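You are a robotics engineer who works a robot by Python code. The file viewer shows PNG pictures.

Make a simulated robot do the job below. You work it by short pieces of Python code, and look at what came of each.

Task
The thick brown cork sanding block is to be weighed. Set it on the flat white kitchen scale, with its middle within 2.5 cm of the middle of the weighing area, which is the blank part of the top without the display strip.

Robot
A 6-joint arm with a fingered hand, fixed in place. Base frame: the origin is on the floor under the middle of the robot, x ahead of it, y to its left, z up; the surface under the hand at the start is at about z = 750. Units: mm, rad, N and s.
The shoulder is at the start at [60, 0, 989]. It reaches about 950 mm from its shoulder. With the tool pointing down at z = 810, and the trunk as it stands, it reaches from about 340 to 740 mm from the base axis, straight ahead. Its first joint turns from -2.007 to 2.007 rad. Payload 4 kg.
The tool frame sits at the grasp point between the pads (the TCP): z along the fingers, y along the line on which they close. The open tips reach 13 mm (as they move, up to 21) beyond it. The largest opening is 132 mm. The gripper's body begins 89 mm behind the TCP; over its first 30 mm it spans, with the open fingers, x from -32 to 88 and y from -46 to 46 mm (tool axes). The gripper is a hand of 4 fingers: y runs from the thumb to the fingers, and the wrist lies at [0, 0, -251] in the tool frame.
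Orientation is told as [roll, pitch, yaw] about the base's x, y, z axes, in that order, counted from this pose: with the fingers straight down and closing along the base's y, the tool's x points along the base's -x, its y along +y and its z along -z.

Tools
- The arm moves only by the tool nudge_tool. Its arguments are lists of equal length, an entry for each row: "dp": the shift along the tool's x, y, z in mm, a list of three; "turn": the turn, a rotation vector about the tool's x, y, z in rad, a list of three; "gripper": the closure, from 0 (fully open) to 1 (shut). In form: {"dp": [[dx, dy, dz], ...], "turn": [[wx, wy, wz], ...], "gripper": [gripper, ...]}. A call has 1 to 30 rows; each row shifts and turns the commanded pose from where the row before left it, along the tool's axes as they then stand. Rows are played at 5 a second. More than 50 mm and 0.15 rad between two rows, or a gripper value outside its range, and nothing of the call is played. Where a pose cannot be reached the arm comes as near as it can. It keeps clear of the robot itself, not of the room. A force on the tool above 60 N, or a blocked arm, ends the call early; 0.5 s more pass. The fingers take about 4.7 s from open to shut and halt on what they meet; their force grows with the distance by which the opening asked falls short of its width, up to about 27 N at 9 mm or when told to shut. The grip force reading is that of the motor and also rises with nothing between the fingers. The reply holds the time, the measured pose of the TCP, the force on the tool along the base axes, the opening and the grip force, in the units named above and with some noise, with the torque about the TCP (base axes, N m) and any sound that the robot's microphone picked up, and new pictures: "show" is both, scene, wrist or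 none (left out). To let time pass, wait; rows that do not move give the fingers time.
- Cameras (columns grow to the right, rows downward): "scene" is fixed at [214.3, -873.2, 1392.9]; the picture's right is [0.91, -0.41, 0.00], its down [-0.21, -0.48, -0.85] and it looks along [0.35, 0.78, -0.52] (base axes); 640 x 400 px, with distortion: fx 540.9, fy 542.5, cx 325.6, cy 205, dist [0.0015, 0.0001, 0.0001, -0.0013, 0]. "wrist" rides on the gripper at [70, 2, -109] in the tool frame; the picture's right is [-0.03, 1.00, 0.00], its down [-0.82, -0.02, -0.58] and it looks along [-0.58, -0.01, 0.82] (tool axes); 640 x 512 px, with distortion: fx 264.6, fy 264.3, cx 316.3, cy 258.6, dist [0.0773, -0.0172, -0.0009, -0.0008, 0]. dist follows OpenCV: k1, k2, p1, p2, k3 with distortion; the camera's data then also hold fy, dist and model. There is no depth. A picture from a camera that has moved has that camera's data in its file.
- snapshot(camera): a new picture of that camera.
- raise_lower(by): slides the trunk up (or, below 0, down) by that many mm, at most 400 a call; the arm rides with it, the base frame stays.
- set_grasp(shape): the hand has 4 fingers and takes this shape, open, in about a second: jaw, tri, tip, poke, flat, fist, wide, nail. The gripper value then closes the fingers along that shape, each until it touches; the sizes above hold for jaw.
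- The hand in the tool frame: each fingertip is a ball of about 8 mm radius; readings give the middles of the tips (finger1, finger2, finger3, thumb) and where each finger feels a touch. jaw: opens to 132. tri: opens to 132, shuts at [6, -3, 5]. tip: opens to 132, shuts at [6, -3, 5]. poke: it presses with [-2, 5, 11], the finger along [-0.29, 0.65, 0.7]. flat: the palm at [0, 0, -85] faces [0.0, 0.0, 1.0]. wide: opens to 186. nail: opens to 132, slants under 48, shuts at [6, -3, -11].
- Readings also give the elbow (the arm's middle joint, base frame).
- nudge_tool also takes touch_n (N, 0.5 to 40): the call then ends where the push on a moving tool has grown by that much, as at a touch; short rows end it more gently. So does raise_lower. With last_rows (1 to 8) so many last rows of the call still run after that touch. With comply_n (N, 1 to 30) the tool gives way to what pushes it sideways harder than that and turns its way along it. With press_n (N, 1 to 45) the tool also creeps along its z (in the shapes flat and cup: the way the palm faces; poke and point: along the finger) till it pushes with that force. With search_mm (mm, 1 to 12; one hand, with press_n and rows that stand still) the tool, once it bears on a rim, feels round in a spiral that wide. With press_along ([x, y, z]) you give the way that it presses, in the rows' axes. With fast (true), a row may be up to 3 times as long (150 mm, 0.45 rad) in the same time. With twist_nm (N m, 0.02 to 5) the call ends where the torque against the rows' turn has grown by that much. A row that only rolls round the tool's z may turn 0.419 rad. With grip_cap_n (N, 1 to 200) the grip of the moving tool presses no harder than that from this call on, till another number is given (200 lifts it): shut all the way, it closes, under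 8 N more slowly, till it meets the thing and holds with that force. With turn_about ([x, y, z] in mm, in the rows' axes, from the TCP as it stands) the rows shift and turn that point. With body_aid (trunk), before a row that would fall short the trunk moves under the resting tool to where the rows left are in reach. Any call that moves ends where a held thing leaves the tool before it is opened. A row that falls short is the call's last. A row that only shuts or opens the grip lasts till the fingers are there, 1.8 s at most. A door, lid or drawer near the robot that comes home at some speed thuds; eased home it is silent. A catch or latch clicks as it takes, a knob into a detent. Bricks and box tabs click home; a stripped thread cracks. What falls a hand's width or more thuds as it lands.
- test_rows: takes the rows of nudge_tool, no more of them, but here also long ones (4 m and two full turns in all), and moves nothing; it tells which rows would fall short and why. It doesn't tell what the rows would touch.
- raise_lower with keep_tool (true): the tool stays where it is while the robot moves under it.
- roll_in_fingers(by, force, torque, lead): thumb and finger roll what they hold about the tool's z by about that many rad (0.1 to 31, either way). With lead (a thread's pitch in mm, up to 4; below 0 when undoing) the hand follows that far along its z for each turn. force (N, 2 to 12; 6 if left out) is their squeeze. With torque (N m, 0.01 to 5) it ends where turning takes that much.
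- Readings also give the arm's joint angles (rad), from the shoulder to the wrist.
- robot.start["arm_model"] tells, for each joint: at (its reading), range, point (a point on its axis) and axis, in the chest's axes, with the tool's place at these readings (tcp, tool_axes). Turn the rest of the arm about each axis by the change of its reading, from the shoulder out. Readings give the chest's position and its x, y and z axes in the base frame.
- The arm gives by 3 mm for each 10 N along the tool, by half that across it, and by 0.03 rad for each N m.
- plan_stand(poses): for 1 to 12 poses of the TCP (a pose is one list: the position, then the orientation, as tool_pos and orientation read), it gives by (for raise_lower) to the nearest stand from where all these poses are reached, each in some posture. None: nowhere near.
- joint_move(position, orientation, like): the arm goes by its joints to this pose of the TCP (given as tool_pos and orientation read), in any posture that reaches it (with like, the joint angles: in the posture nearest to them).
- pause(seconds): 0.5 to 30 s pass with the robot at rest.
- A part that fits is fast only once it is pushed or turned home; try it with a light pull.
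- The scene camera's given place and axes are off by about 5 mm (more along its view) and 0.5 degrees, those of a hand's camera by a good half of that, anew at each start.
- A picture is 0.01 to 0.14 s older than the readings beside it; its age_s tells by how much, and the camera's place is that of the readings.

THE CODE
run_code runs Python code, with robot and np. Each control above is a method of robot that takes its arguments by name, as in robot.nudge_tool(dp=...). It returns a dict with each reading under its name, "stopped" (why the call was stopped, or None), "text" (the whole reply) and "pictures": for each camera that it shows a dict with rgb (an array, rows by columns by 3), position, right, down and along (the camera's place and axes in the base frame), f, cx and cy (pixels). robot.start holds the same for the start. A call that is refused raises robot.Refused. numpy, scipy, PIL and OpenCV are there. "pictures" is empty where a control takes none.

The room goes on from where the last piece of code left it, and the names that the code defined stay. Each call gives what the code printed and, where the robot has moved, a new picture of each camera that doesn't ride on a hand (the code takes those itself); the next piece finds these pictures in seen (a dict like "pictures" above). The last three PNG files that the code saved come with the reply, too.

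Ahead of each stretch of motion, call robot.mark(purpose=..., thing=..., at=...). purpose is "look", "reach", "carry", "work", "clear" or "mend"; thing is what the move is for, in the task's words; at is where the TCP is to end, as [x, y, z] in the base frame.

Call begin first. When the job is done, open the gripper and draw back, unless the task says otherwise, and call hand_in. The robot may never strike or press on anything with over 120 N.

Request:
begin()

```text
The code runs in /workdir/runs/start0.
time: 0.0
tool_pos: [529.9, -172.4, 1047.2]
orientation: [-0.001, 0.001, 0.0]
contact_force: [0.6, -0.3, -0.4]
ft_torque: [0.0, 0.02, 0.01]
width: 132.1
finger_force: 0.0
shape: jaw
fingertips: [[17.9, 73.7, 5.0], [-17.1, 74.1, 4.8], [-17.8, -73.9, 5.4], [17.7, -74.1, 5.0]]
joint angles: [0.351, 0.44, 0.0, 1.344, 0.0, 1.358, -1.922]
elbow: [247.6, -69.6, 1325.1]
trunk travel left (down, up): [-696.0, 294.0]
chest position: [0.0, 0.3, 990.0]
chest axes: [[1.0, -0.0002, 0.0], [0.0002, 1.0, 0.0], [0.0, 0.0, 1.0]]
at 0 s; pictures: scene
```

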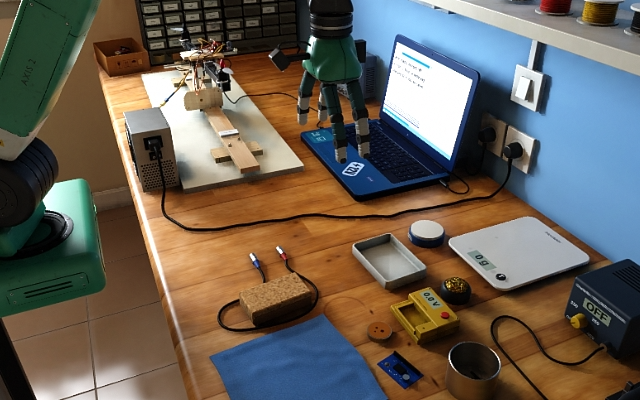

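```python
from PIL import Image
import cv2
print(robot.start.keys())
print(robot.start['arm_model'])
s=robot.snapshot(camera='scene'); w=robot.snapshot(camera='wrist')
print(s['text']); print(w['text'])
S=s['pictures']['scene']; W=w['pictures']['wrist']
for P in (S,W): print({k:v for k,v in P.items() if k!='rgb'})
Image.fromarray(S['rgb']).resize((1600,1000),Image.LANCZOS).save('s.png')
Image.fromarray(W['rgb']).resize((1280,1024),Image.LANCZOS).save('w.png')
```

```text
dict_keys(['stopped', 'text', 'time', 'tool_pos', 'orientation', 'contact_force', 'ft_torque', 'width', 'finger_force', 'shape', 'fingertips', 'joint angles', 'elbow', 'trunk travel left (down, up)', 'chest position', 'chest axes', 'pictures', 'arm_model'])
{'at': [0.35029, 0.43982, 0.0, 1.3446, -0.00017, 1.35734, -1.92091], 'range': [[-1.95477, 1.95477], [-0.31416, 2.70526], [0.0, 0.0], [0.03491, 2.56563], [-2.86234, 2.86234], [-2.00713, 2.00713], [-3.00197, 3.00197]], 'point': [[60.0, 0.0, -100.0], [60.0, 0.0, 0.0], [106.8, -17.1, 105.8], [247.6, -68.5, 336.9], [343.2, -103.5, 352.9], [530.5, -171.9, 309.7], [530.5, -171.9, 239.7]], 'axis': [[0.0, 0.0, -1.0], [0.3432, 0.9393, 0.0], [0.0, 0.0, 0.0], [0.3432, 0.9393, 0.0], [0.9179, -0.3354, -0.212], [0.3432, 0.9393, -0.0001], [-0.0001, -0.0001, -1.0]], 'slides': [False, False, False, False, False, False, False], 'tcp': [530.5, -172.0, 58.3], 'tool_axes': [[-1.0, 0.0002, 0.0001], [0.0002, 1.0, -0.0001], [-0.0001, -0.0001, -1.0]]}
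taken
taken
{'position': array([ 214.3, -873.2, 1392.9]), 'right': array([ 0.9112, -0.4121,  0.    ]), 'down': array([-0.2149, -0.4752, -0.8532]), 'along': array([ 0.3516,  0.7774, -0.5216]), 'f': 540.9, 'cx': 325.6, 'cy': 205.0, 'fy': 542.5, 'dist': array([ 0.0015,  0.0001,  0.0001, -0.0013,  0.    ]), 'model': 'radial', 'age_s': 0.117}
{'position': array([ 462.2, -169.1, 1156.9]), 'right': array([2.630e-02, 9.997e-01, 9.000e-04]), 'down': array([ 0.816 , -0.022 ,  0.5776]), 'along': array([ 0.5774, -0.0144, -0.8163]), 'f': 264.6, 'cx': 316.3, 'cy': 258.6, 'fy': 264.3, 'dist': array([ 0.0773, -0.0172, -0.0009, -0.0008,  0.    ]), 'model': 'radial', 'age_s': 0.127}
at 0 s; pictures: s.png, w.png
```

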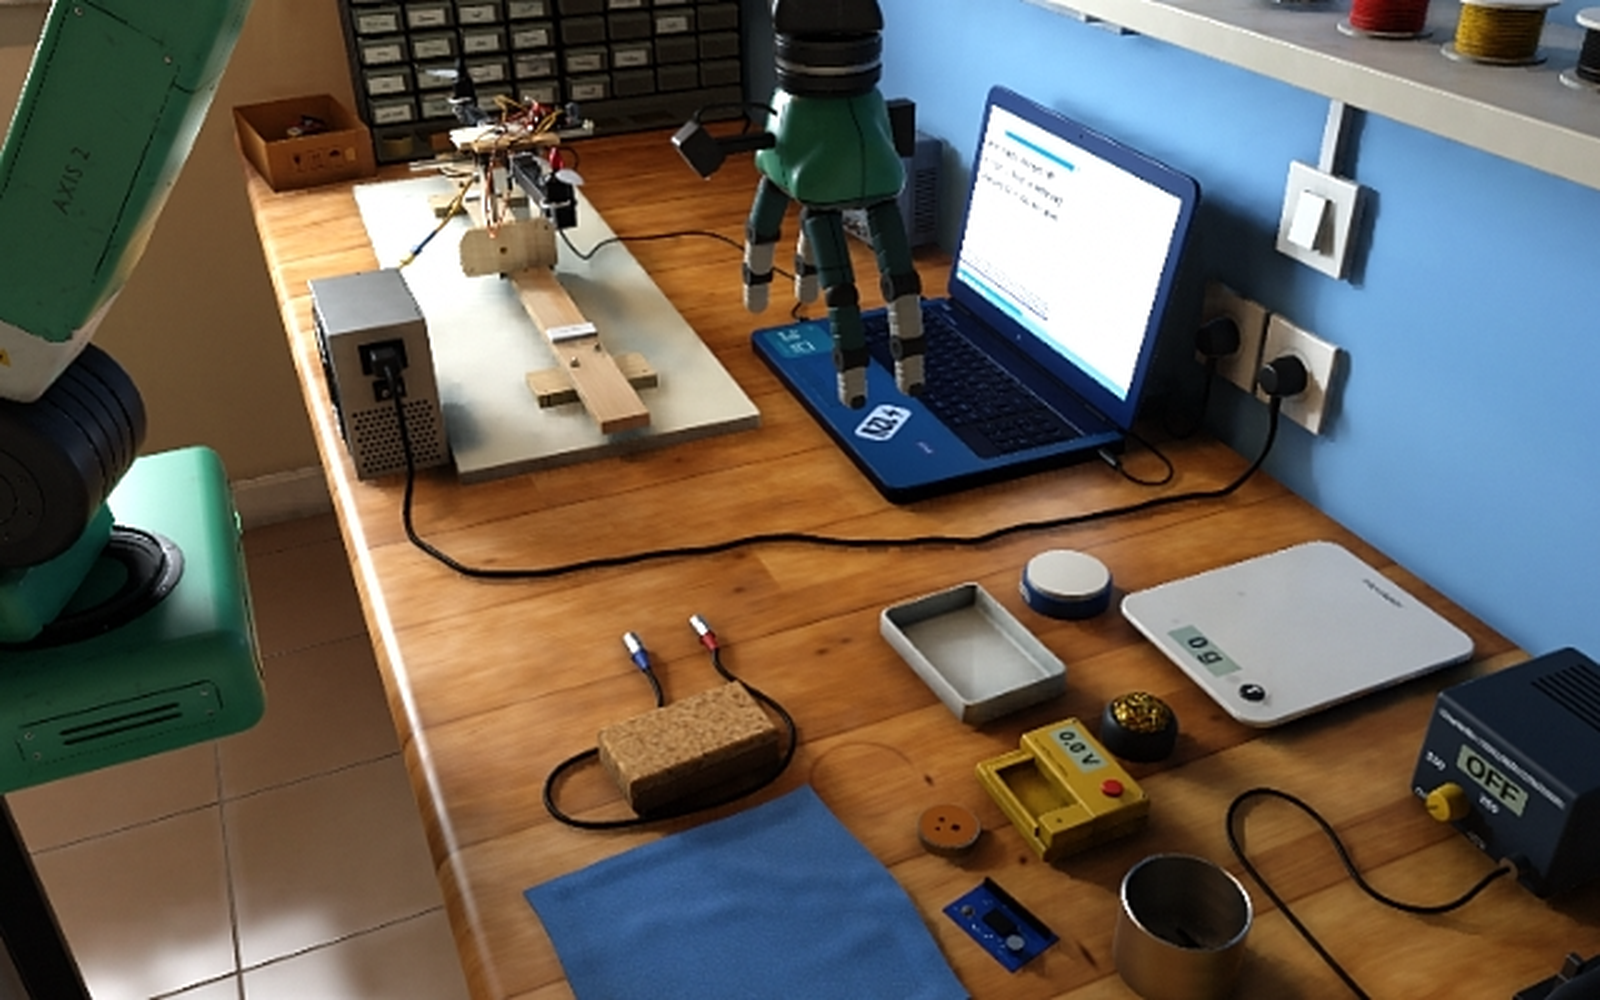

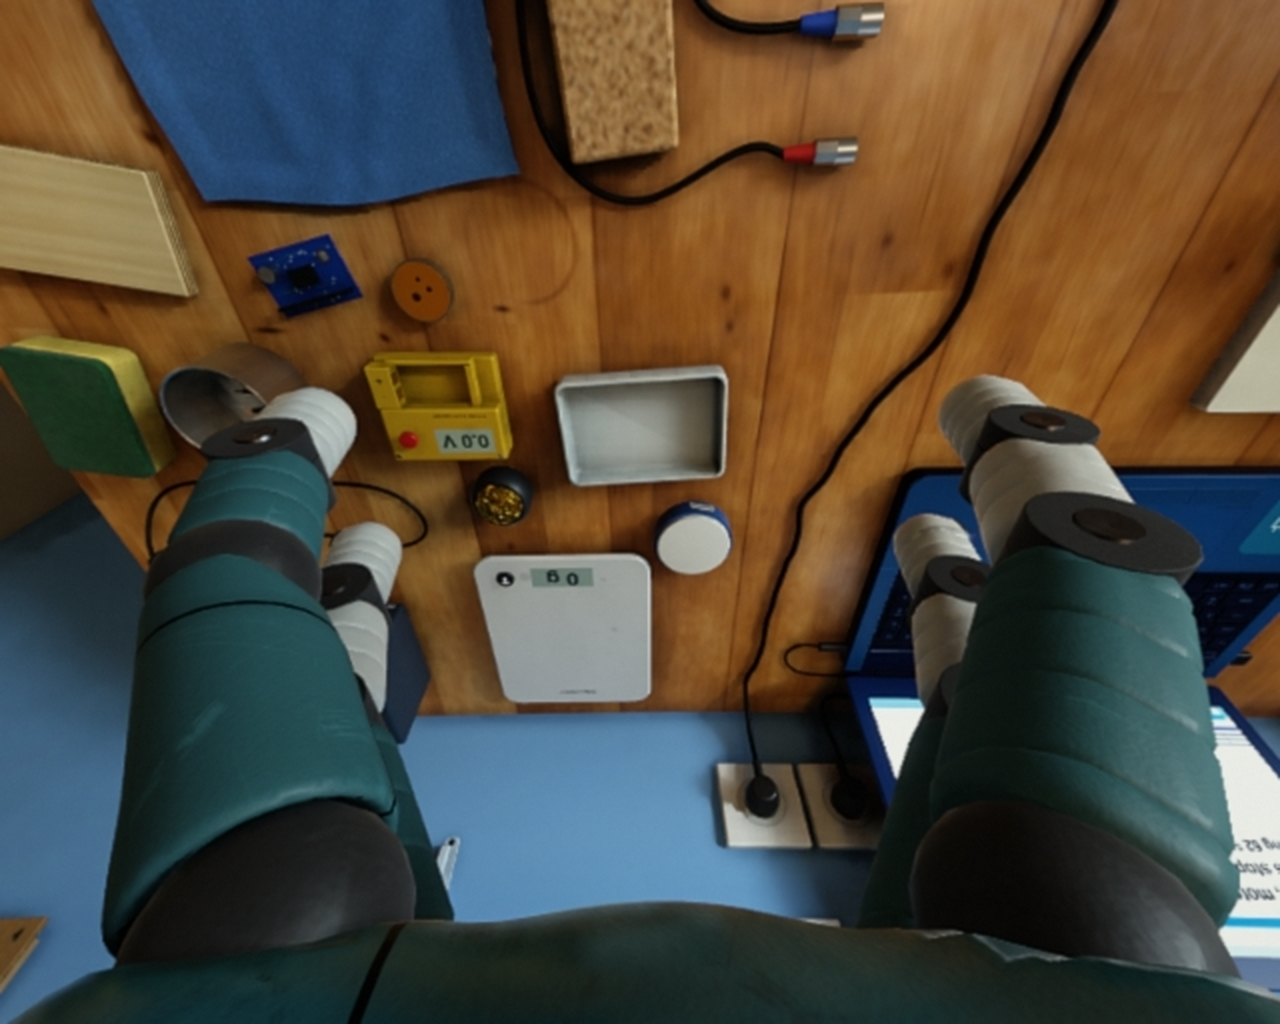

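```python
def crop(P,box,k,name):
    im=Image.fromarray(P['rgb']).crop(box); im=im.resize((im.width*k,im.height*k),Image.BICUBIC); im.save(name)
crop(S,(205,235,335,345),9,'a.png')
crop(S,(435,200,605,305),8,'b.png')
crop(W,(225,0,445,120),6,'c.png')
```

```text
at 0 s; pictures: a.png, b.png, c.png
```

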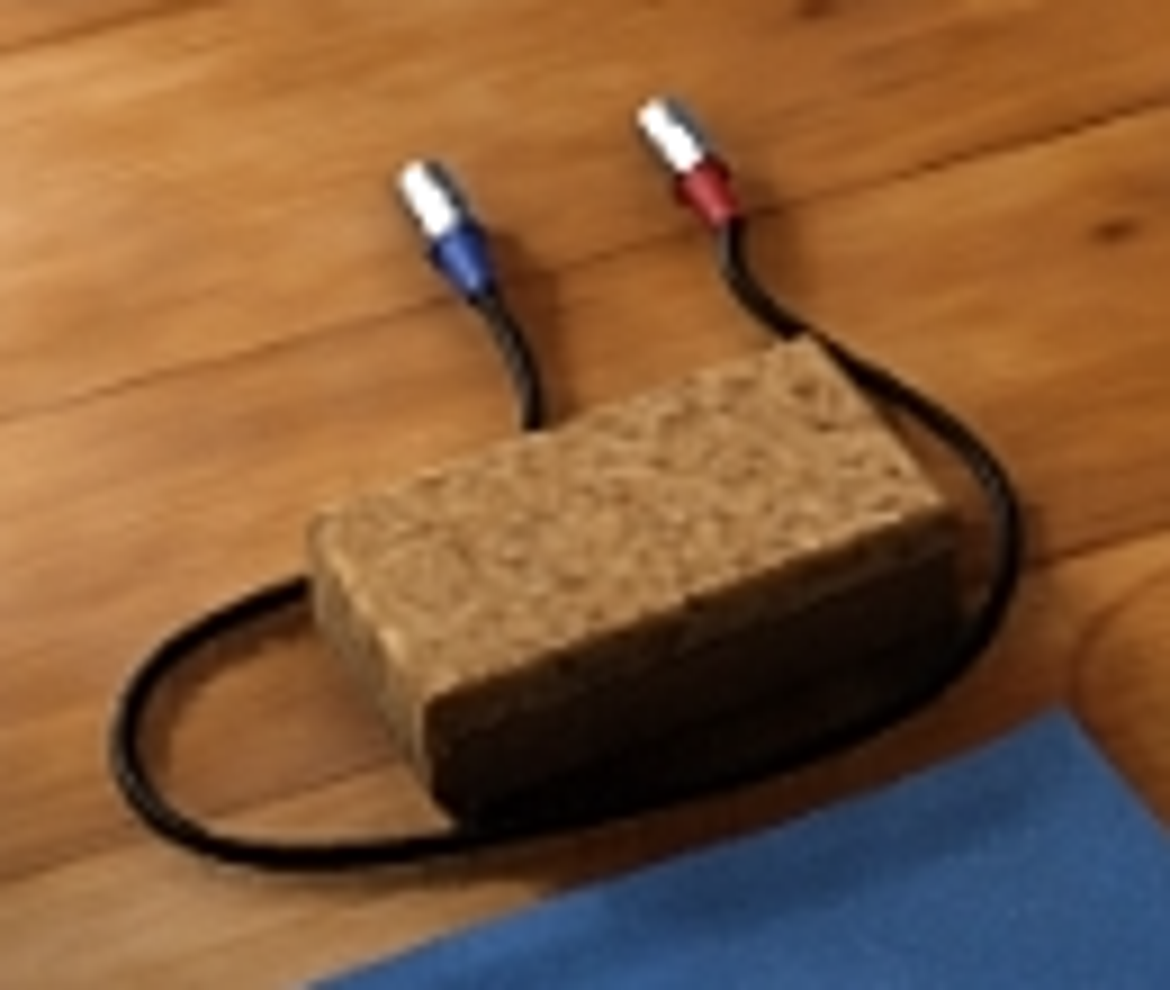

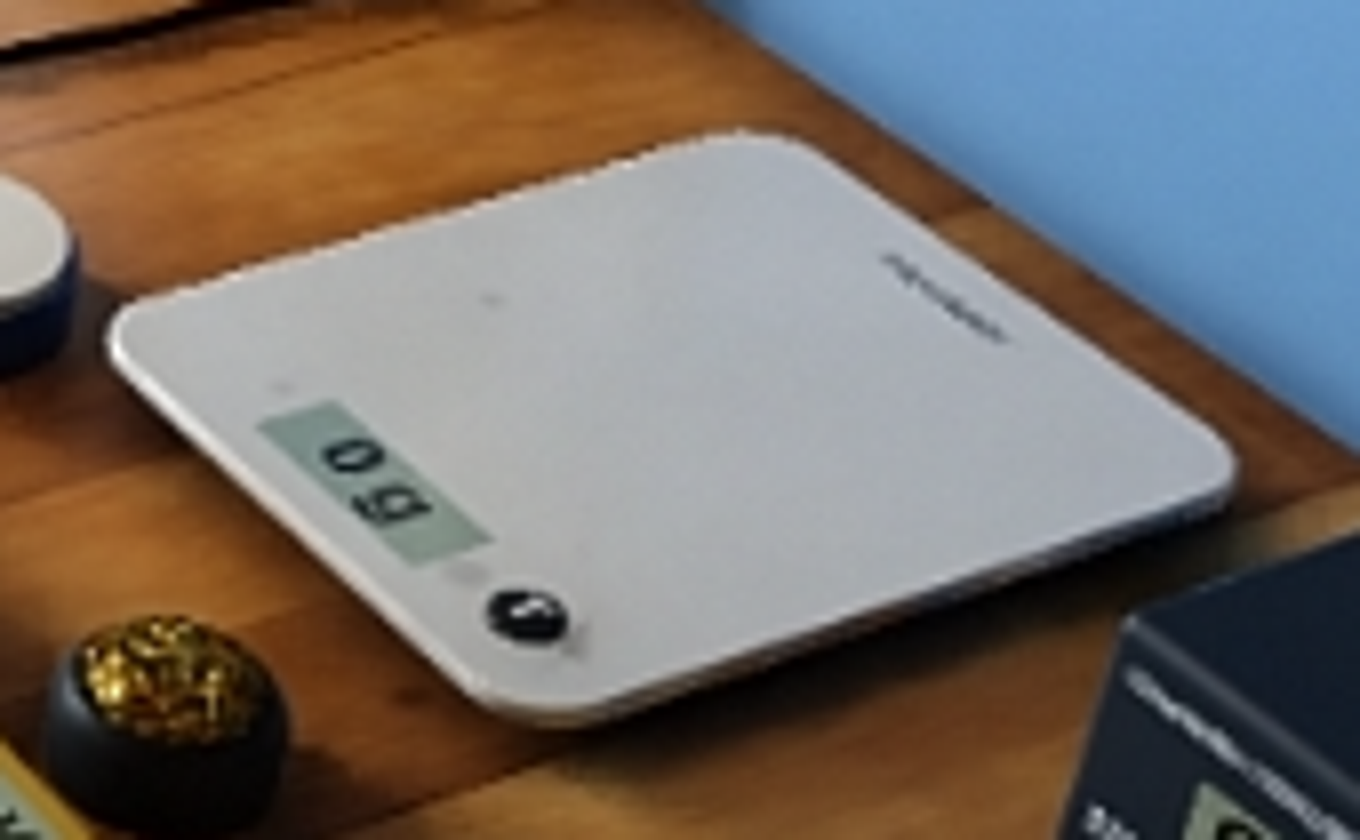

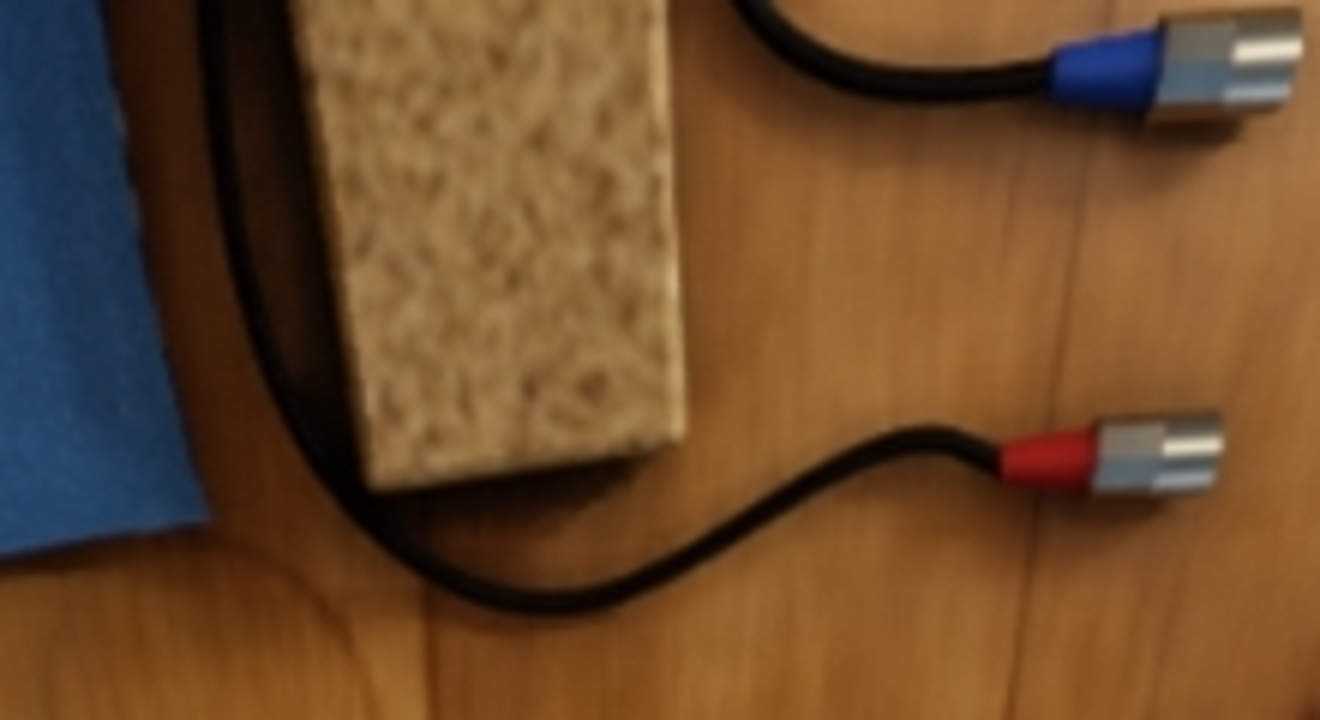

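```python
def ray(P,u,v):
    K=np.array([[P['f'],0,P['cx']],[0,P['fy'],P['cy']],[0,0,1]])
    x,y=cv2.undistortPoints(np.array([[[u,v]]],float),K,np.array(P['dist'],float))[0,0]
    d=P['right']*x+P['down']*y+P['along']; return np.array(P['position'],float),d/np.linalg.norm(d)
def onz(P,uv,z):
    o,d=ray(P,*uv); return o+d*(z-o[2])/d[2]
def tri(*obs):
    A=np.zeros((3,3));b=np.zeros(3);rs=[]
    for P,uv in obs:
        o,d=ray(P,*uv); M=np.eye(3)-np.outer(d,d); A+=M;b+=M@o; rs.append((M,o))
    p=np.linalg.solve(A,b); return p.round(1),[round(np.linalg.norm(M@(p-o)),1) for M,o in rs]
def proj(P,p):
    K=np.array([[P['f'],0,P['cx']],[0,P['fy'],P['cy']],[0,0,1]])
    q=(np.atleast_2d(p)-P['position'])@np.array([P['right'],P['down'],P['along']]).T
    return cv2.projectPoints(q,np.zeros(3),np.zeros(3),K,np.array(P['dist'],float))[0][:,0]
def un(x0,y0,k): return lambda u,v:(x0+(u+.5)/k-.5,y0+(v+.5)/k-.5)
a=un(205,235,9); b=un(435,200,8); c=un(225,0,6)
print('block far+y',tri((S,a(815,335)),(W,c(685,440))))
print('block far-y',tri((S,a(955,508)),(W,c(368,490))))
print('cloth corner',tri((S,a(1064,706)),(W,c(210,520))))
print('red',tri((S,a(727,222)),(W,c(1002,460))))
print('blue',tri((S,a(480,294)),(W,c(1053,77))))
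for z in (780,785,790):
  print(z,[onz(S,a(*p),z).round(1) for p in [(815,335),(955,508),(428,700),(303,520)]])
crop(W,(225,265,340,365),10,'c.png')
```

```text
block far+y (array([ 476. , -145.5,  780.4]), [np.float64(6.4), np.float64(6.4)])
block far-y (array([ 481.5, -206.1,  780.1]), [np.float64(5.7), np.float64(5.7)])
cloth corner (array([ 487.6, -241.7,  756.8]), [np.float64(6.5), np.float64(6.5)])
red (array([481.3, -81. , 762.8]), [np.float64(5.9), np.float64(5.9)])
blue (array([427. , -80.2, 761.3]), [np.float64(5.3), np.float64(5.3)])
780 [array([ 482.1, -147.3,  780. ]), array([ 487.2, -207.5,  780. ]), array([ 378.9, -216.8,  780. ]), array([ 372.4, -159.3,  780. ])]
785 [array([ 480. , -153.2,  785. ]), array([ 484.9, -212.9,  785. ]), array([ 377.6, -222.1,  785. ]), array([ 371.1, -165.1,  785. ])]
790 [array([ 477.8, -159.1,  790. ]), array([ 482.7, -218.3,  790. ]), array([ 376.2, -227.5,  790. ]), array([ 369.8, -170.9,  790. ])]
at 0 s; pictures: c.png
```

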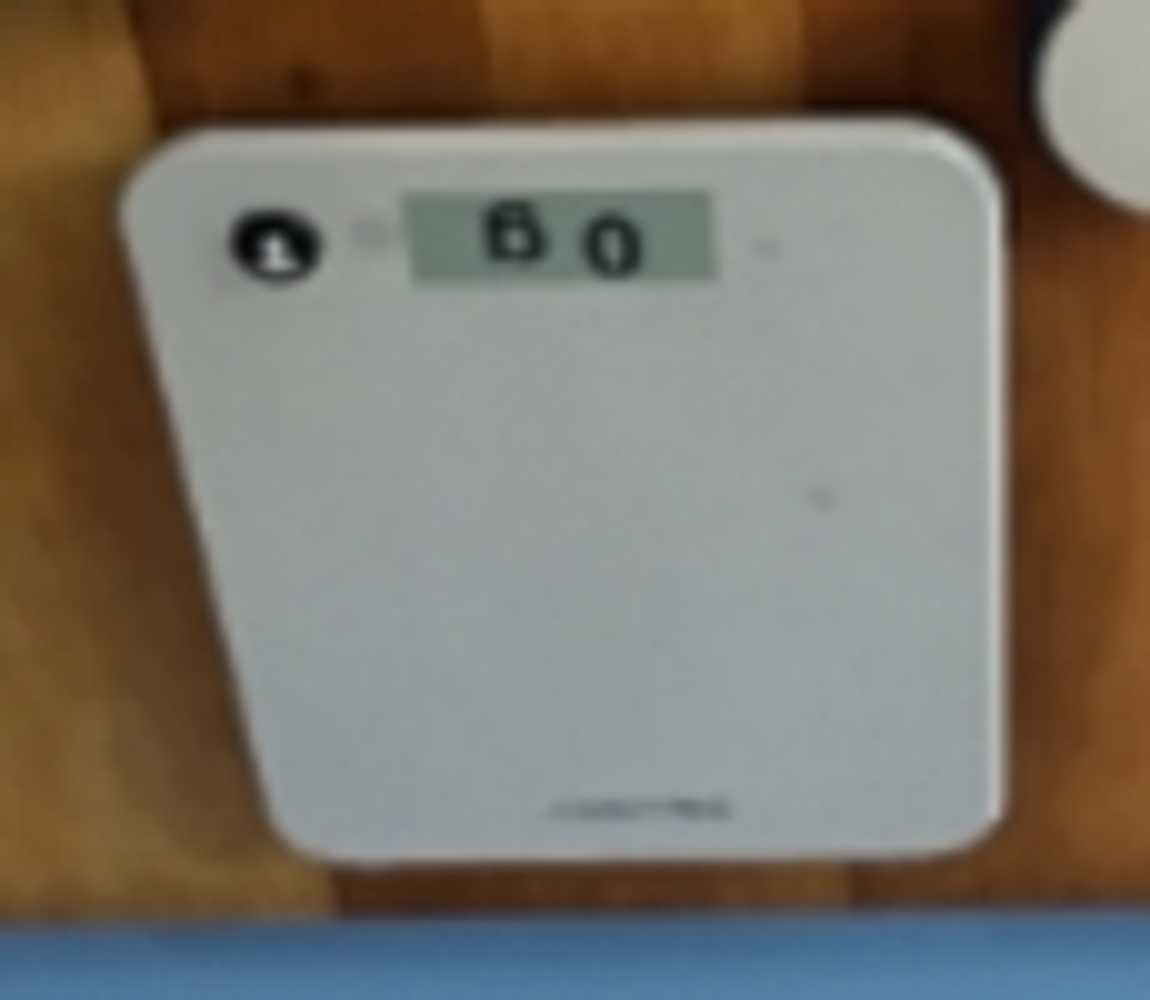

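```python
d=un(225,265,10)
pairs={'T':((527,615),(275,246)),'d1':((256,424),(713,188)),'d2':((334,397),(717,280)),'d3':((497,541),(412,287)),'d4':((416,568),(401,192)),'spot':((491,299),(820,496)),'logo':((944,298),(641,810))}
for k,(p,q) in pairs.items(): print(k,tri((S,b(*p)),(W,d(*q))))
for z in (765,770,775):
    print(z,'W',[onz(W,d(*p),z).round(0)[:2] for p in [(100,130),(1008,115),(1008,856),(280,868)]])
    print(z,'S',[onz(S,b(*p),z).round(0)[:2] for p in [(530,735),(80,320),(765,112),(1275,475)]])
# fingertips in scene as a check
from scipy.spatial.transform import Rotation as Ro
R0=np.diag([-1.,1,-1])
def Rof(o): return Ro.from_euler('xyz',o).as_matrix()@R0
st=robot.start
tips=np.array(st['tool_pos'])+np.array(st['fingertips'])@Rof(st['orientation']).T
print(proj(S,tips)); print(proj(W,tips))
# wall
print('wall', onz(W,(300,357),750), onz(S,(600,255),750), onz(S,(520,200),750))
from PIL import ImageDraw
def over(P,box,k,pts,name):
    im=Image.fromarray(P['rgb']).crop(box); im=im.resize((im.width*k,im.height*k),Image.BICUBIC); D=ImageDraw.Draw(im)
    for u,v in proj(P,np.array(pts,float)):
        x=(u-box[0]+.5)*k; y=(v-box[1]+.5)*k; D.ellipse((x-4,y-4,x+4,y+4),fill=(255,0,0))
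    im.save(name)
over(S,(270,70,400,180),8,tips,'a.png')
over(W,(100,150,560,330),3,tips,'b.png')
print(robot.plan_stand(poses=[[425,-183,775,0,0,0.1],[840,-235,795,0,0,0]]))
print(robot.plan_stand(poses=[[425,-183,775,0,0,0.1],[425,-183,870,0,0,0.1],[840,-235,795,0,0,0],[840,-235,860,0,0,0]]))
```

```text
T (array([ 814.2, -304.4,  768.9]), [np.float64(6.1), np.float64(6.1)])
d1 (array([ 804. , -217.9,  767. ]), [np.float64(6.5), np.float64(6.5)])
d2 (array([ 826.7, -218.5,  768.4]), [np.float64(6.4), np.float64(6.4)])
d3 (array([ 826.6, -279.4,  768.1]), [np.float64(6.0), np.float64(6.0)])
d4 (array([ 803.4, -278.6,  767. ]), [np.float64(6.6), np.float64(6.6)])
spot (array([ 889.8, -200.7,  767.7]), [np.float64(6.2), np.float64(6.2)])
logo (array([ 994.5, -247.5,  767.1]), [np.float64(6.2), np.float64(6.2)])
765 W [array([ 779., -332.]), array([ 781., -160.]), array([1007., -161.]), array([1005., -334.])]
765 S [array([ 799., -331.]), array([ 801., -158.]), array([1028., -153.]), array([1025., -329.])]
770 W [array([ 775., -330.]), array([ 777., -160.]), array([1000., -162.]), array([ 998., -332.])]
770 S [array([ 795., -335.]), array([ 797., -163.]), array([1021., -159.]), array([1018., -334.])]
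775 W [array([ 771., -328.]), array([ 772., -160.]), array([ 993., -162.]), array([ 991., -330.])]
775 S [array([ 790., -339.]), array([ 792., -169.]), array([1015., -164.]), array([1012., -338.])]
[[296.45142293 124.04585439]
 [315.88072931 120.45628219]
 [356.79536406 156.77138878]
 [334.79646008 161.11284846]]
[[476.5008447  197.66947   ]
 [455.102058   261.29072688]
 [175.91555677 267.89929042]
 [148.07694165 206.24830551]]
wall [1053.46571228 -225.33379004  750.        ] [1065.48957561 -311.79967913  750.        ] [1067.13029356  -80.39858099  750.        ]
{'stopped': None, 'text': 'by: None', 'by': None, 'pictures': {}}
{'stopped': None, 'text': 'by: None', 'by': None, 'pictures': {}}
at 0 s; pictures: scene, a.png, b.png
```

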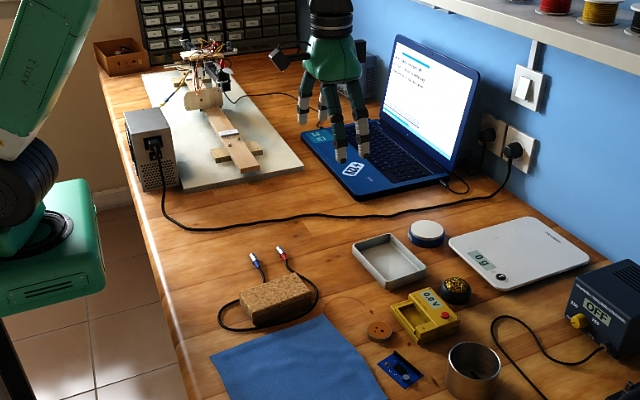

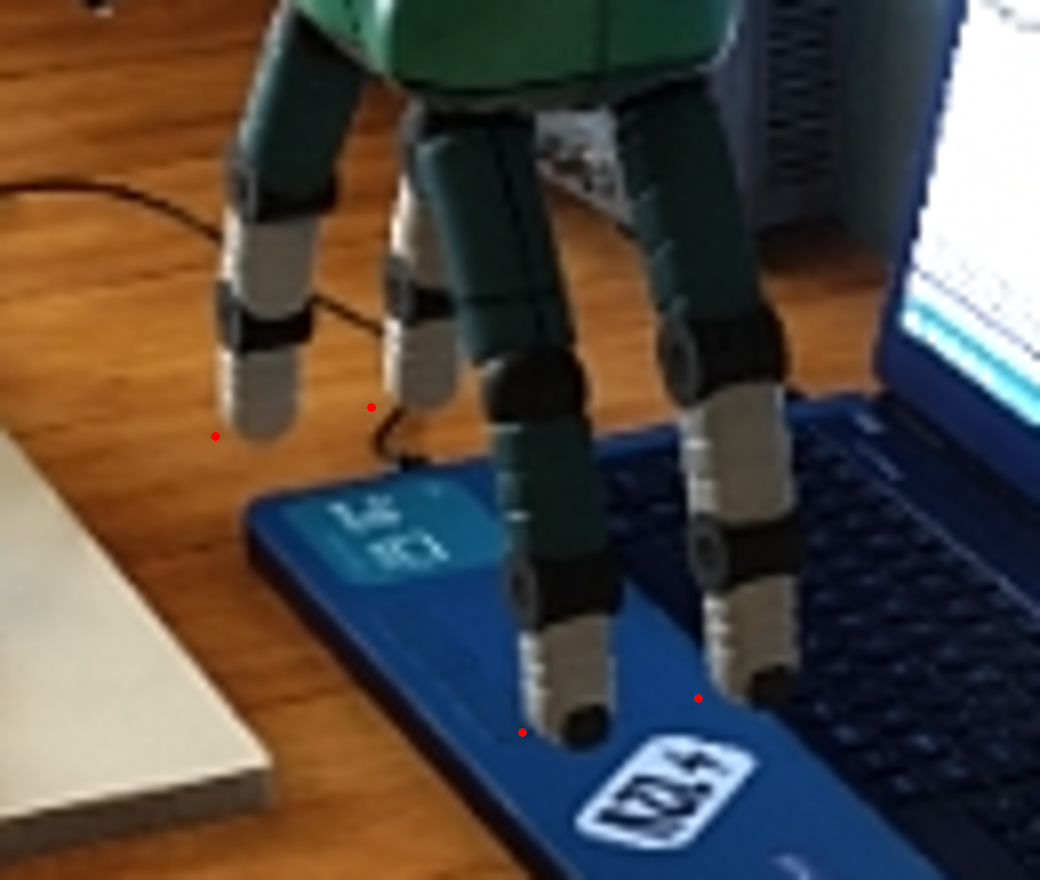

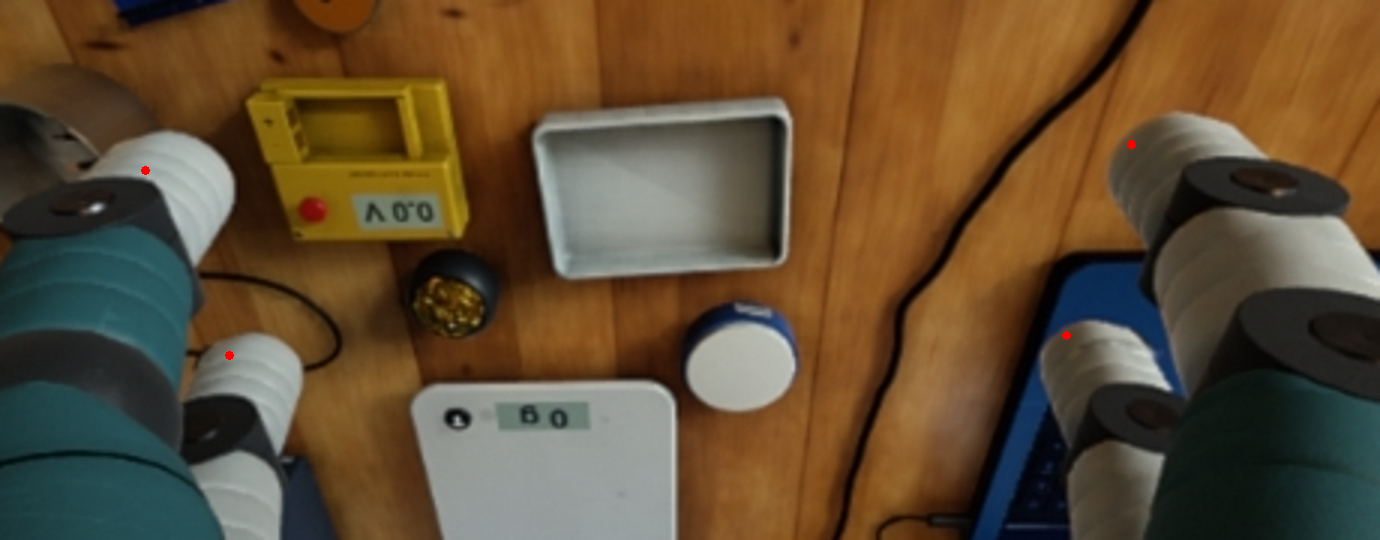

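```python
from scipy.optimize import least_squares
e=un(270,70,8); f=un(100,150,3)
s25=un(0,0,2.5); w2=un(0,0,2)
tipS=[e(260,405),e(421,374),e(753,667),e(568,703)]
tipW=[f(1170,166),f(1091,364),f(253,377),f(175,184)]
tipT=np.array([[18,74,5],[-18,74,5],[-18,-74,5],[18,-74,5.]])
Rs=Rof(st['orientation']); ps=np.array(st['tool_pos']); tips=ps+tipT@Rs.T
M={k:(b(*p),d(*q)) for k,(p,q) in pairs.items()}
M.update({'b1':(a(815,335),c(685,440)),'b2':(a(955,508),c(368,490)),'cloth':(a(1064,706),c(210,520)),'red':(a(727,222),c(1002,460)),'blue':(a(480,294),c(1053,77)),
 'btn':(s25(1112,789),w2(408,439)),'k1':(a(1112,231),w2(502,309)),'k2':(s25(1023,860),w2(268,330)),'k3':(s25(777,586),w2(849,293))})
def adjS(x):
    P=dict(S); R=Ro.from_rotvec(x[3:6]).as_matrix(); P['position']=S['position']+x[:3]
    for k in('right','down','along'): P[k]=R@S[k]
    return P
def adjW(Wp,Rt,x):
    P=dict(Wp); R=Ro.from_rotvec(Rt@x[3:6]).as_matrix(); P['position']=Wp['position']+Rt@x[:3]
    for k in('right','down','along'): P[k]=R@Wp[k]
    return P
keys=list(M); X0=np.array([tri((S,M[k][0]),(W,M[k][1]))[0] for k in keys])
def res(x):
    A=adjS(x[:6]);B=adjW(W,Rs,x[6:12]);X=x[13:].reshape(-1,3)
    r=[x[:3]/5,x[3:6]/.009,x[6:9]/3,x[9:12]/.006,[(x[12]-750)/4]]
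    r+= [((proj(A,tips)-tipS)/.7).ravel(),((proj(B,tips)-tipW)/2).ravel()]
    r+= [((proj(A,X)-[M[k][0] for k in keys])/.5).ravel(),((proj(B,X)-[M[k][1] for k in keys])/.5).ravel()]
    r+= [[(X[keys.index(k),2]-x[12])/.5 for k in('k1','k2','k3')]]
    return np.concatenate(r)
sol=least_squares(res,np.r_[np.zeros(12),750,X0.ravel()],x_scale='jac',loss='soft_l1'); x=sol.x
np.set_printoptions(suppress=True,precision=3)
print(x[:13],sol.cost)
for k,p in zip(keys,x[13:].reshape(-1,3)): print(k,p.round(1))
xs,xw=x[:6],x[6:12]; A=adjS(xs);B=adjW(W,Rs,xw)
zb=x[13:].reshape(-1,3)[[keys.index('b1'),keys.index('b2')],2].mean(); zs=x[13:].reshape(-1,3)[1:7,2].mean()
bc=np.array([onz(A,a(*p),zb) for p in [(815,335),(955,508),(428,700),(303,520)]]); print(bc,bc.mean(0))
print('W',[onz(B,d(*p),zs).round(0) for p in [(100,130),(1008,115),(1008,856),(280,868)]])
print('S',[onz(A,b(*p),zs).round(0) for p in [(530,735),(80,320),(765,112),(1275,475)]])
low=bc.copy(); low[:,2]=x[12]
over(A,(205,235,335,345),9,np.r_[bc,low],'a.png')
def Rtilt(az,th):   # fingers point to azimuth az, th from straight down, camera on top
    h=np.array([np.cos(az),np.sin(az),0]); z=h*np.sin(th)-np.array([0,0,1])*np.cos(th); xx=h*np.cos(th)+np.array([0,0,1])*np.sin(th)
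    return np.c_[xx,np.cross(z,xx),z]
def ori(R): return Ro.from_matrix(R@R0.T).as_euler('xyz')
for th in (44,47,50,53,56):
    t=np.radians(th)
    print(th,robot.plan_stand(poses=[[420,-185,780,*ori(Rtilt(np.radians(185.5),t))]])['by'],robot.plan_stand(poses=[[420,-185,780,*ori(Rtilt(np.radians(5.5),t))]])['by'],[robot.plan_stand(poses=[[X,-248,797,*ori(Rtilt(np.radians(-16),t))]])['by'] for X in (880,890,900,910)])
```

```text
[  0.352   1.097  -0.066  -0.003   0.012   0.007   2.773  -4.106   2.561
   0.002  -0.002   0.001 803.785] 169.42782937278625
T [ 801.2 -306.7  770.4]
d1 [ 790.5 -221.6  768.8]
d2 [ 812.5 -222.3  770.5]
d3 [ 813.  -282.1  769.8]
d4 [ 790.6 -281.3  768.5]
spot [ 873.4 -205.1  770.3]
logo [ 975.6 -251.1  770. ]
b1 [ 468.1 -148.1  776.8]
b2 [ 474.  -209.1  777.6]
cloth [ 479.5 -244.4  754.8]
red [473.8 -83.1 757.9]
blue [419.6 -82.  755.5]
btn [ 647.7 -354.2  777.7]
k1 [ 545.1 -257.   804.3]
k2 [ 556.1 -405.5  803.7]
k3 [542.9 -43.6 803.6]
[[ 468.72  -148.929  777.216]
 [ 474.208 -208.716  777.216]
 [ 366.807 -217.348  777.216]
 [ 359.848 -160.129  777.216]] [ 417.396 -183.78   777.216]
W [array([ 772., -334.,  770.]), array([ 773., -165.,  770.]), array([ 996., -167.,  770.]), array([ 995., -337.,  770.])]
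S [array([ 776., -339.,  770.]), array([ 776., -170.,  770.]), array([ 995., -166.,  770.]), array([ 994., -338.,  770.])]
44 0.0 -100.0 [None, None, None, None]
47 0.0 100.0 [None, None, None, None]
50 0.0 100.0 [None, None, None, None]
53 0.0 100.0 [0.0, None, None, None]
56 0.0 100.0 [0.0, None, None, None]
at 0 s; pictures: scene, a.png
```

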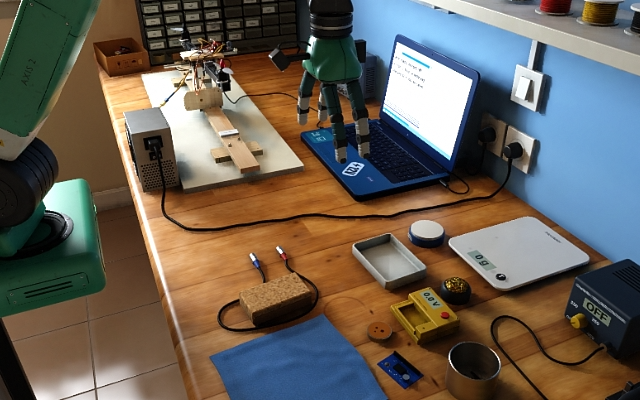

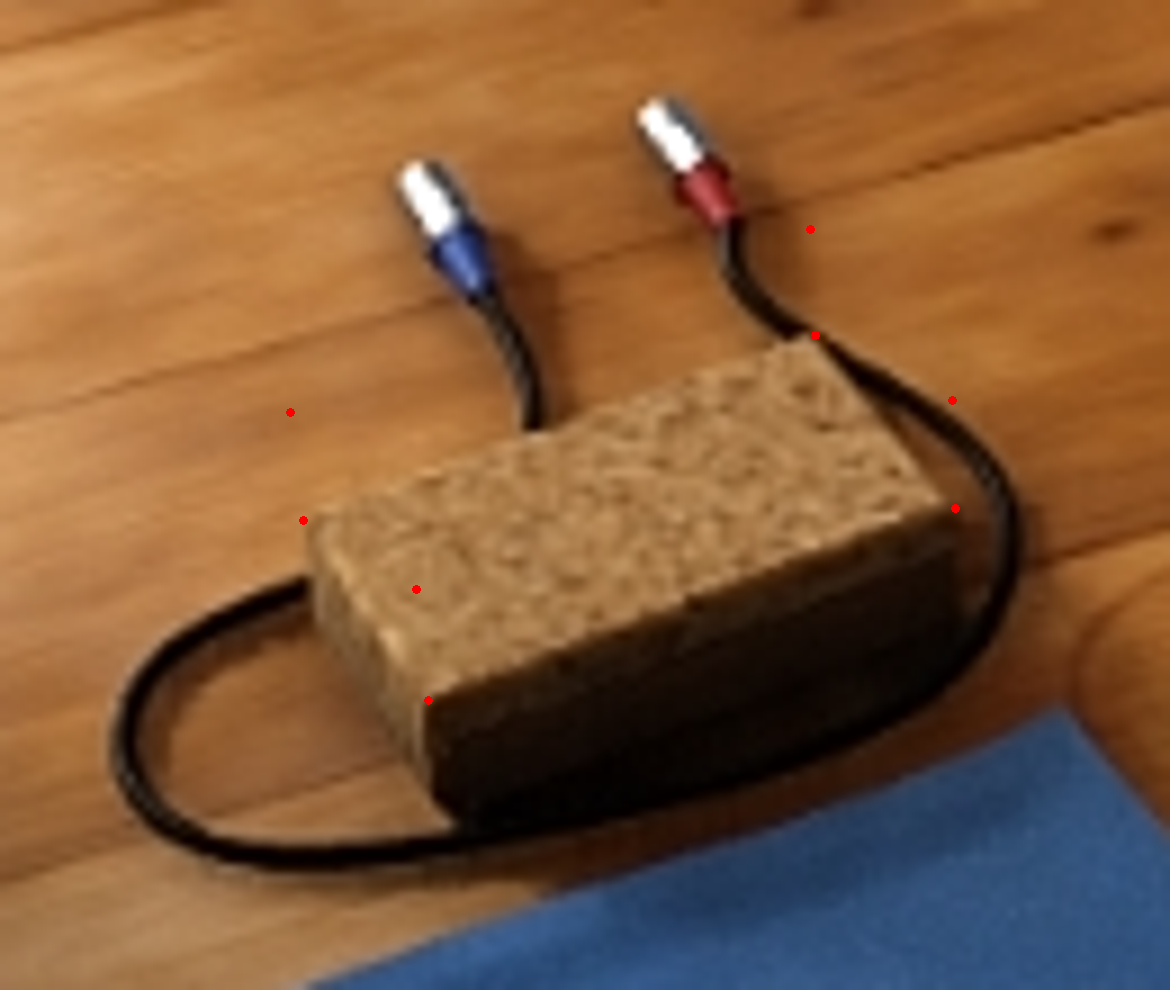

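```python
M['k1']=(s25(928,780),w2(502,309)); M['k4']=(a(1112,231),w2(725,293))
for k in('k1','k2','k3','k4'): print(k,tri((A,M[k][0]),(B,M[k][1])))
del M['k4']
keys=list(M); X0=np.array([tri((S,M[k][0]),(W,M[k][1]))[0] for k in keys])
sol=least_squares(res,np.r_[np.zeros(12),750,X0.ravel()],x_scale='jac'); x=sol.x
print(x[:13],sol.cost)
for k,p in zip(keys,x[13:].reshape(-1,3)): print(k,p.round(1))
xs,xw=x[:6],x[6:12]; A=adjS(xs);B=adjW(W,Rs,xw)
zb=x[13:].reshape(-1,3)[[keys.index('b1'),keys.index('b2')],2].mean(); zs=x[13:].reshape(-1,3)[1:7,2].mean()
bc=np.array([onz(A,a(*p),zb) for p in [(815,335),(955,508),(428,700),(303,520)]]); print(bc,bc.mean(0))
print('W',[onz(B,d(*p),zs).round(0) for p in [(100,130),(1008,115),(1008,856),(280,868)]])
print('S',[onz(A,b(*p),zs).round(0) for p in [(530,735),(80,320),(765,112),(1275,475)]])
low=bc.copy(); low[:,2]=x[12]
A2=dict(A); A2['rgb']=(255*(A['rgb']/255.)**.5).astype(np.uint8)
over(A2,(205,235,335,345),9,np.r_[bc,low],'a.png')
for th in (44,47,50,53,56):
    t=np.radians(th); lo,hi=830,920
    for i in range(5):
        X=(lo+hi)/2
        if robot.plan_stand(poses=[[X,-248,797,*ori(Rtilt(np.radians(-16.5),t))]])['by'] is None: hi=X
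        else: lo=X
    print(th,lo,np.hypot(lo-60,248)-251*np.sin(t))
```

```text
k1 (array([ 559. , -271.1,  749.7]), [np.float64(0.0), np.float64(0.0)])
k2 (array([ 553.2, -403.9,  804.4]), [np.float64(4.0), np.float64(4.0)])
k3 (array([551.7, -25.7, 757.6]), [np.float64(2.2), np.float64(2.2)])
k4 (array([ 551.5, -110.4,  749.7]), [np.float64(0.6), np.float64(0.6)])
[  2.309 -14.038 -21.364   0.037   0.024   0.005   2.249 -11.237   4.324
  -0.045   0.005  -0.006 773.039] 666.6573937339451
T [ 802.3 -293.9  759.2]
d1 [ 791.1 -208.6  761.5]
d2 [ 813.6 -209.2  762.7]
d3 [ 814.2 -269.1  759.5]
d4 [ 791.3 -268.4  758.6]
spot [ 875.6 -191.4  762.1]
logo [ 979.9 -237.1  758. ]
b1 [ 465.9 -137.9  779.7]
b2 [ 472.1 -198.2  777.3]
cloth [ 477.8 -232.3  752.4]
red [471.1 -72.5 763.8]
blue [417.2 -71.7 762.1]
btn [ 647.1 -342.2  767.1]
k1 [ 551.8 -260.4  768.2]
k2 [ 555.7 -394.6  778.7]
k3 [547.4 -19.5 772.5]
[[ 467.019 -136.673  778.528]
 [ 471.322 -199.592  778.528]
 [ 363.954 -206.92   778.528]
 [ 357.693 -146.62   778.528]] [ 414.997 -172.451  778.528]
W [array([ 770., -321.,  760.]), array([ 776., -152.,  760.]), array([1001., -152.,  760.]), array([ 989., -321.,  760.])]
S [array([ 775., -328.,  760.]), array([ 782., -150.,  760.]), array([1001., -151.,  760.]), array([ 990., -330.,  760.])]
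44 855.3125 658.7229614381815
47 863.75 657.5711499298586
50 872.1875 656.9298484907481
53 880.625 656.8227157394138
56 889.0625 657.2719733436944
at 0 s; pictures: scene, a.png
```

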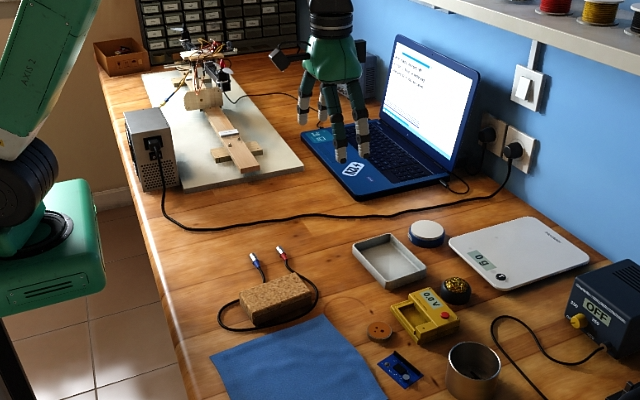

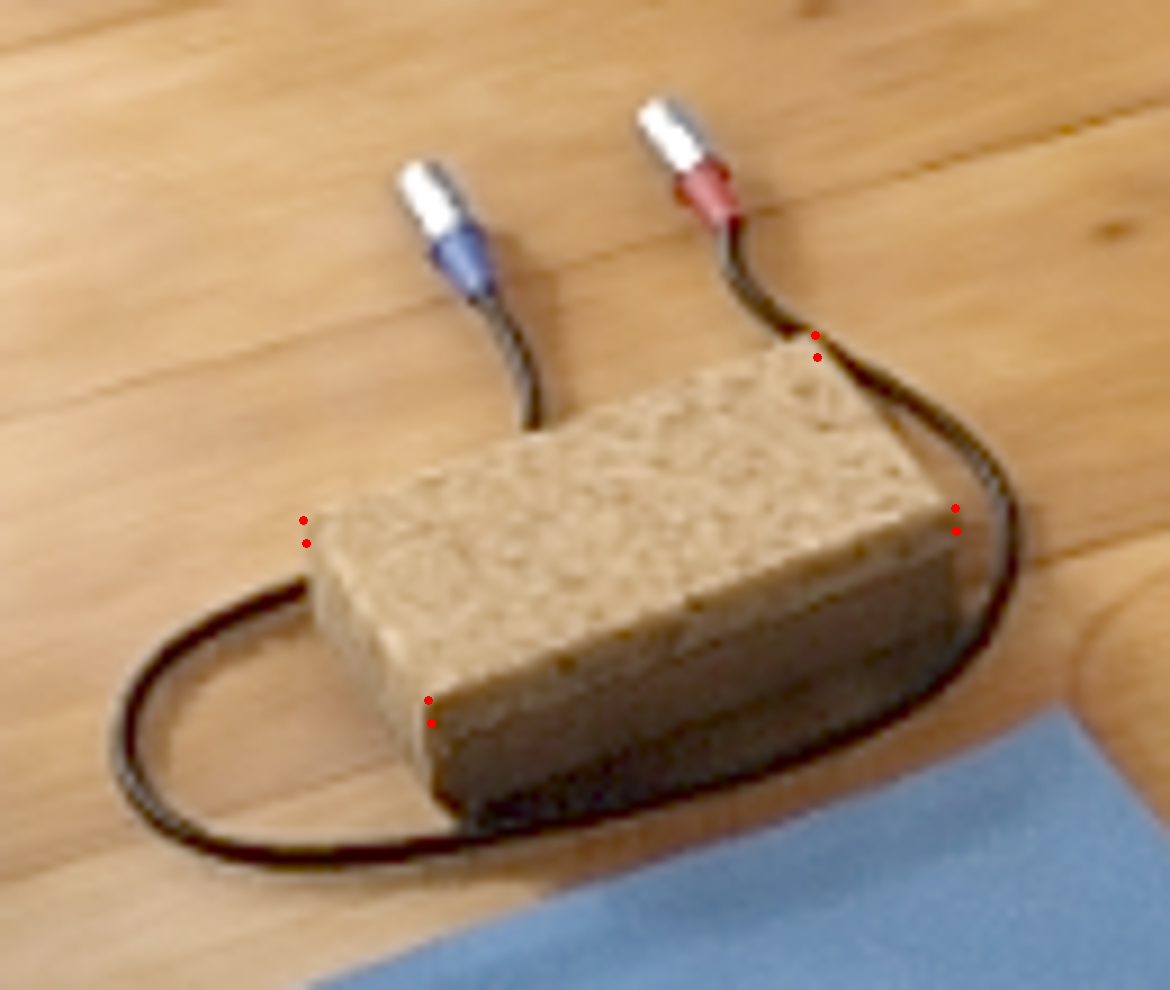

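```python
M['k2']=(a(1112,231),w2(725,293)); M['k3']=M['k1']
keys=list(M); X0=np.array([tri((S,M[k][0]),(W,M[k][1]))[0] for k in keys])
sol=least_squares(res,np.r_[np.zeros(12),750,X0.ravel()],x_scale='jac'); x=sol.x
print(x[:13],sol.cost)
for k,p in zip(keys,x[13:].reshape(-1,3)): print(k,p.round(1))
xs,xw=x[:6],x[6:12]; A=adjS(xs);B=adjW(W,Rs,xw)
zb=x[13:].reshape(-1,3)[[keys.index('b1'),keys.index('b2')],2].mean(); zs=x[13:].reshape(-1,3)[1:7,2].mean()
bc=np.array([onz(A,a(*p),zb) for p in [(815,335),(955,508),(428,700),(303,520)]]); print(bc,bc.mean(0))
print('W',[onz(B,d(*p),zs).round(0) for p in [(100,130),(1008,115),(1008,856),(280,868)]])
print('S',[onz(A,b(*p),zs).round(0) for p in [(530,735),(80,320),(765,112),(1275,475)]])
def rows(p,R,poses):
    dp=[];tu=[]
    for q,Q in poses:
        dp.append((R.T@(np.array(q,float)-p)).tolist()); tu.append(Ro.from_matrix(R.T@Q).as_rotvec().tolist()); p=np.array(q,float);R=Q
    return dp,tu
rad=np.radians
for th,X in((45,880),(50,895),(50,905),(55,915)):
    t=rad(th)
    P=[([420,-184,780],Rtilt(rad(185.5),t)),([420,-184,880],Rtilt(rad(185.5),t)),([600,-260,900],Rtilt(rad(265),t)),([X-20,-245,860],Rtilt(rad(343.5),t)),([X,-250,802],Rtilt(rad(343.5),t))]
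    dp,tu=rows(ps,Rs,P); print(th,X,np.hypot(X-60,250)-251*np.sin(t),robot.test_rows(dp=dp,turn=tu,gripper=[0]*len(dp))['text'])
```

```text
[ -2.477   3.183  -0.185  -0.004   0.011   0.004   2.515  -4.319   2.491
   0.003  -0.001  -0.004 750.188] 6.884607691505845
T [ 802.4 -306.3  769.6]
d1 [ 791.6 -221.1  767.9]
d2 [ 813.9 -221.7  769.4]
d3 [ 814.3 -281.6  768.9]
d4 [ 791.6 -280.9  767.7]
spot [ 875.3 -204.2  768.8]
logo [ 978.5 -250.   768.1]
b1 [ 468.1 -148.9  777.7]
b2 [ 474.1 -209.7  778.4]
cloth [ 479.8 -245.1  755.6]
red [473.5 -84.2 759. ]
blue [419.5 -83.3 756.9]
btn [ 648.1 -354.1  777.7]
k1 [ 559.2 -271.3  750.2]
k2 [ 551.6 -111.   750.2]
k3 [ 559.2 -271.3  750.2]
[[ 468.737 -149.675  778.053]
 [ 474.024 -209.306  778.053]
 [ 366.764 -217.67   778.053]
 [ 360.011 -160.609  778.053]] [ 417.384 -184.315  778.053]
W [array([ 774., -334.,  768.]), array([ 774., -164.,  768.]), array([ 997., -165.,  768.]), array([ 997., -336.,  768.])]
S [array([ 777., -338.,  768.]), array([ 778., -169.,  768.]), array([ 997., -166.,  768.]), array([ 996., -338.,  768.])]
45 880 679.7792847280882 would fall short: row 4, 5 (row 4: joint 6 at its end (1 is at the shoulder); short by 139.0 mm and 0.716 rad; another posture of the arm reaches the last pose; with body_aid the robot looks for a place from which the rows are in reach)
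fingertips at the last pose, as now bent (base frame): [[875.0, -325.0, 812.0], [851.0, -318.0, 786.0], [893.0, -176.0, 787.0], [917.0, -183.0, 812.0]]
50 895 679.3448958979191 would fall short: row 4, 5 (row 4: joint 6 at its end (1 is at the shoulder); short by 87.0 mm and 0.419 rad; another posture of the arm reaches the last pose; with body_aid the robot looks for a place from which the rows are in reach)
fingertips at the last pose, as now bent (base frame): [[890.0, -325.0, 813.0], [867.0, -318.0, 786.0], [909.0, -176.0, 786.0], [932.0, -183.0, 813.0]]
50 905 688.9294039901283 would fall short: row 4, 5 (row 4: joint 6 at its end (1 is at the shoulder); short by 105.0 mm and 0.506 rad; another posture of the arm reaches the last pose; with body_aid the robot looks for a place from which the rows are in reach)
fingertips at the last pose, as now bent (base frame): [[900.0, -325.0, 813.0], [877.0, -318.0, 786.0], [919.0, -176.0, 786.0], [942.0, -183.0, 813.0]]
55 915 685.1930389489992 would fall short: row 4, 5 (row 4: joint 6 at its end (1 is at the shoulder); short by 51.0 mm and 0.227 rad; another posture of the arm reaches the last pose; with body_aid the robot looks for a place from which the rows are in reach)
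fingertips at the last pose, as now bent (base frame): [[909.0, -324.0, 815.0], [889.0, -318.0, 785.0], [931.0, -177.0, 785.0], [951.0, -182.0, 815.0]]
at 0 s; pictures: scene
```

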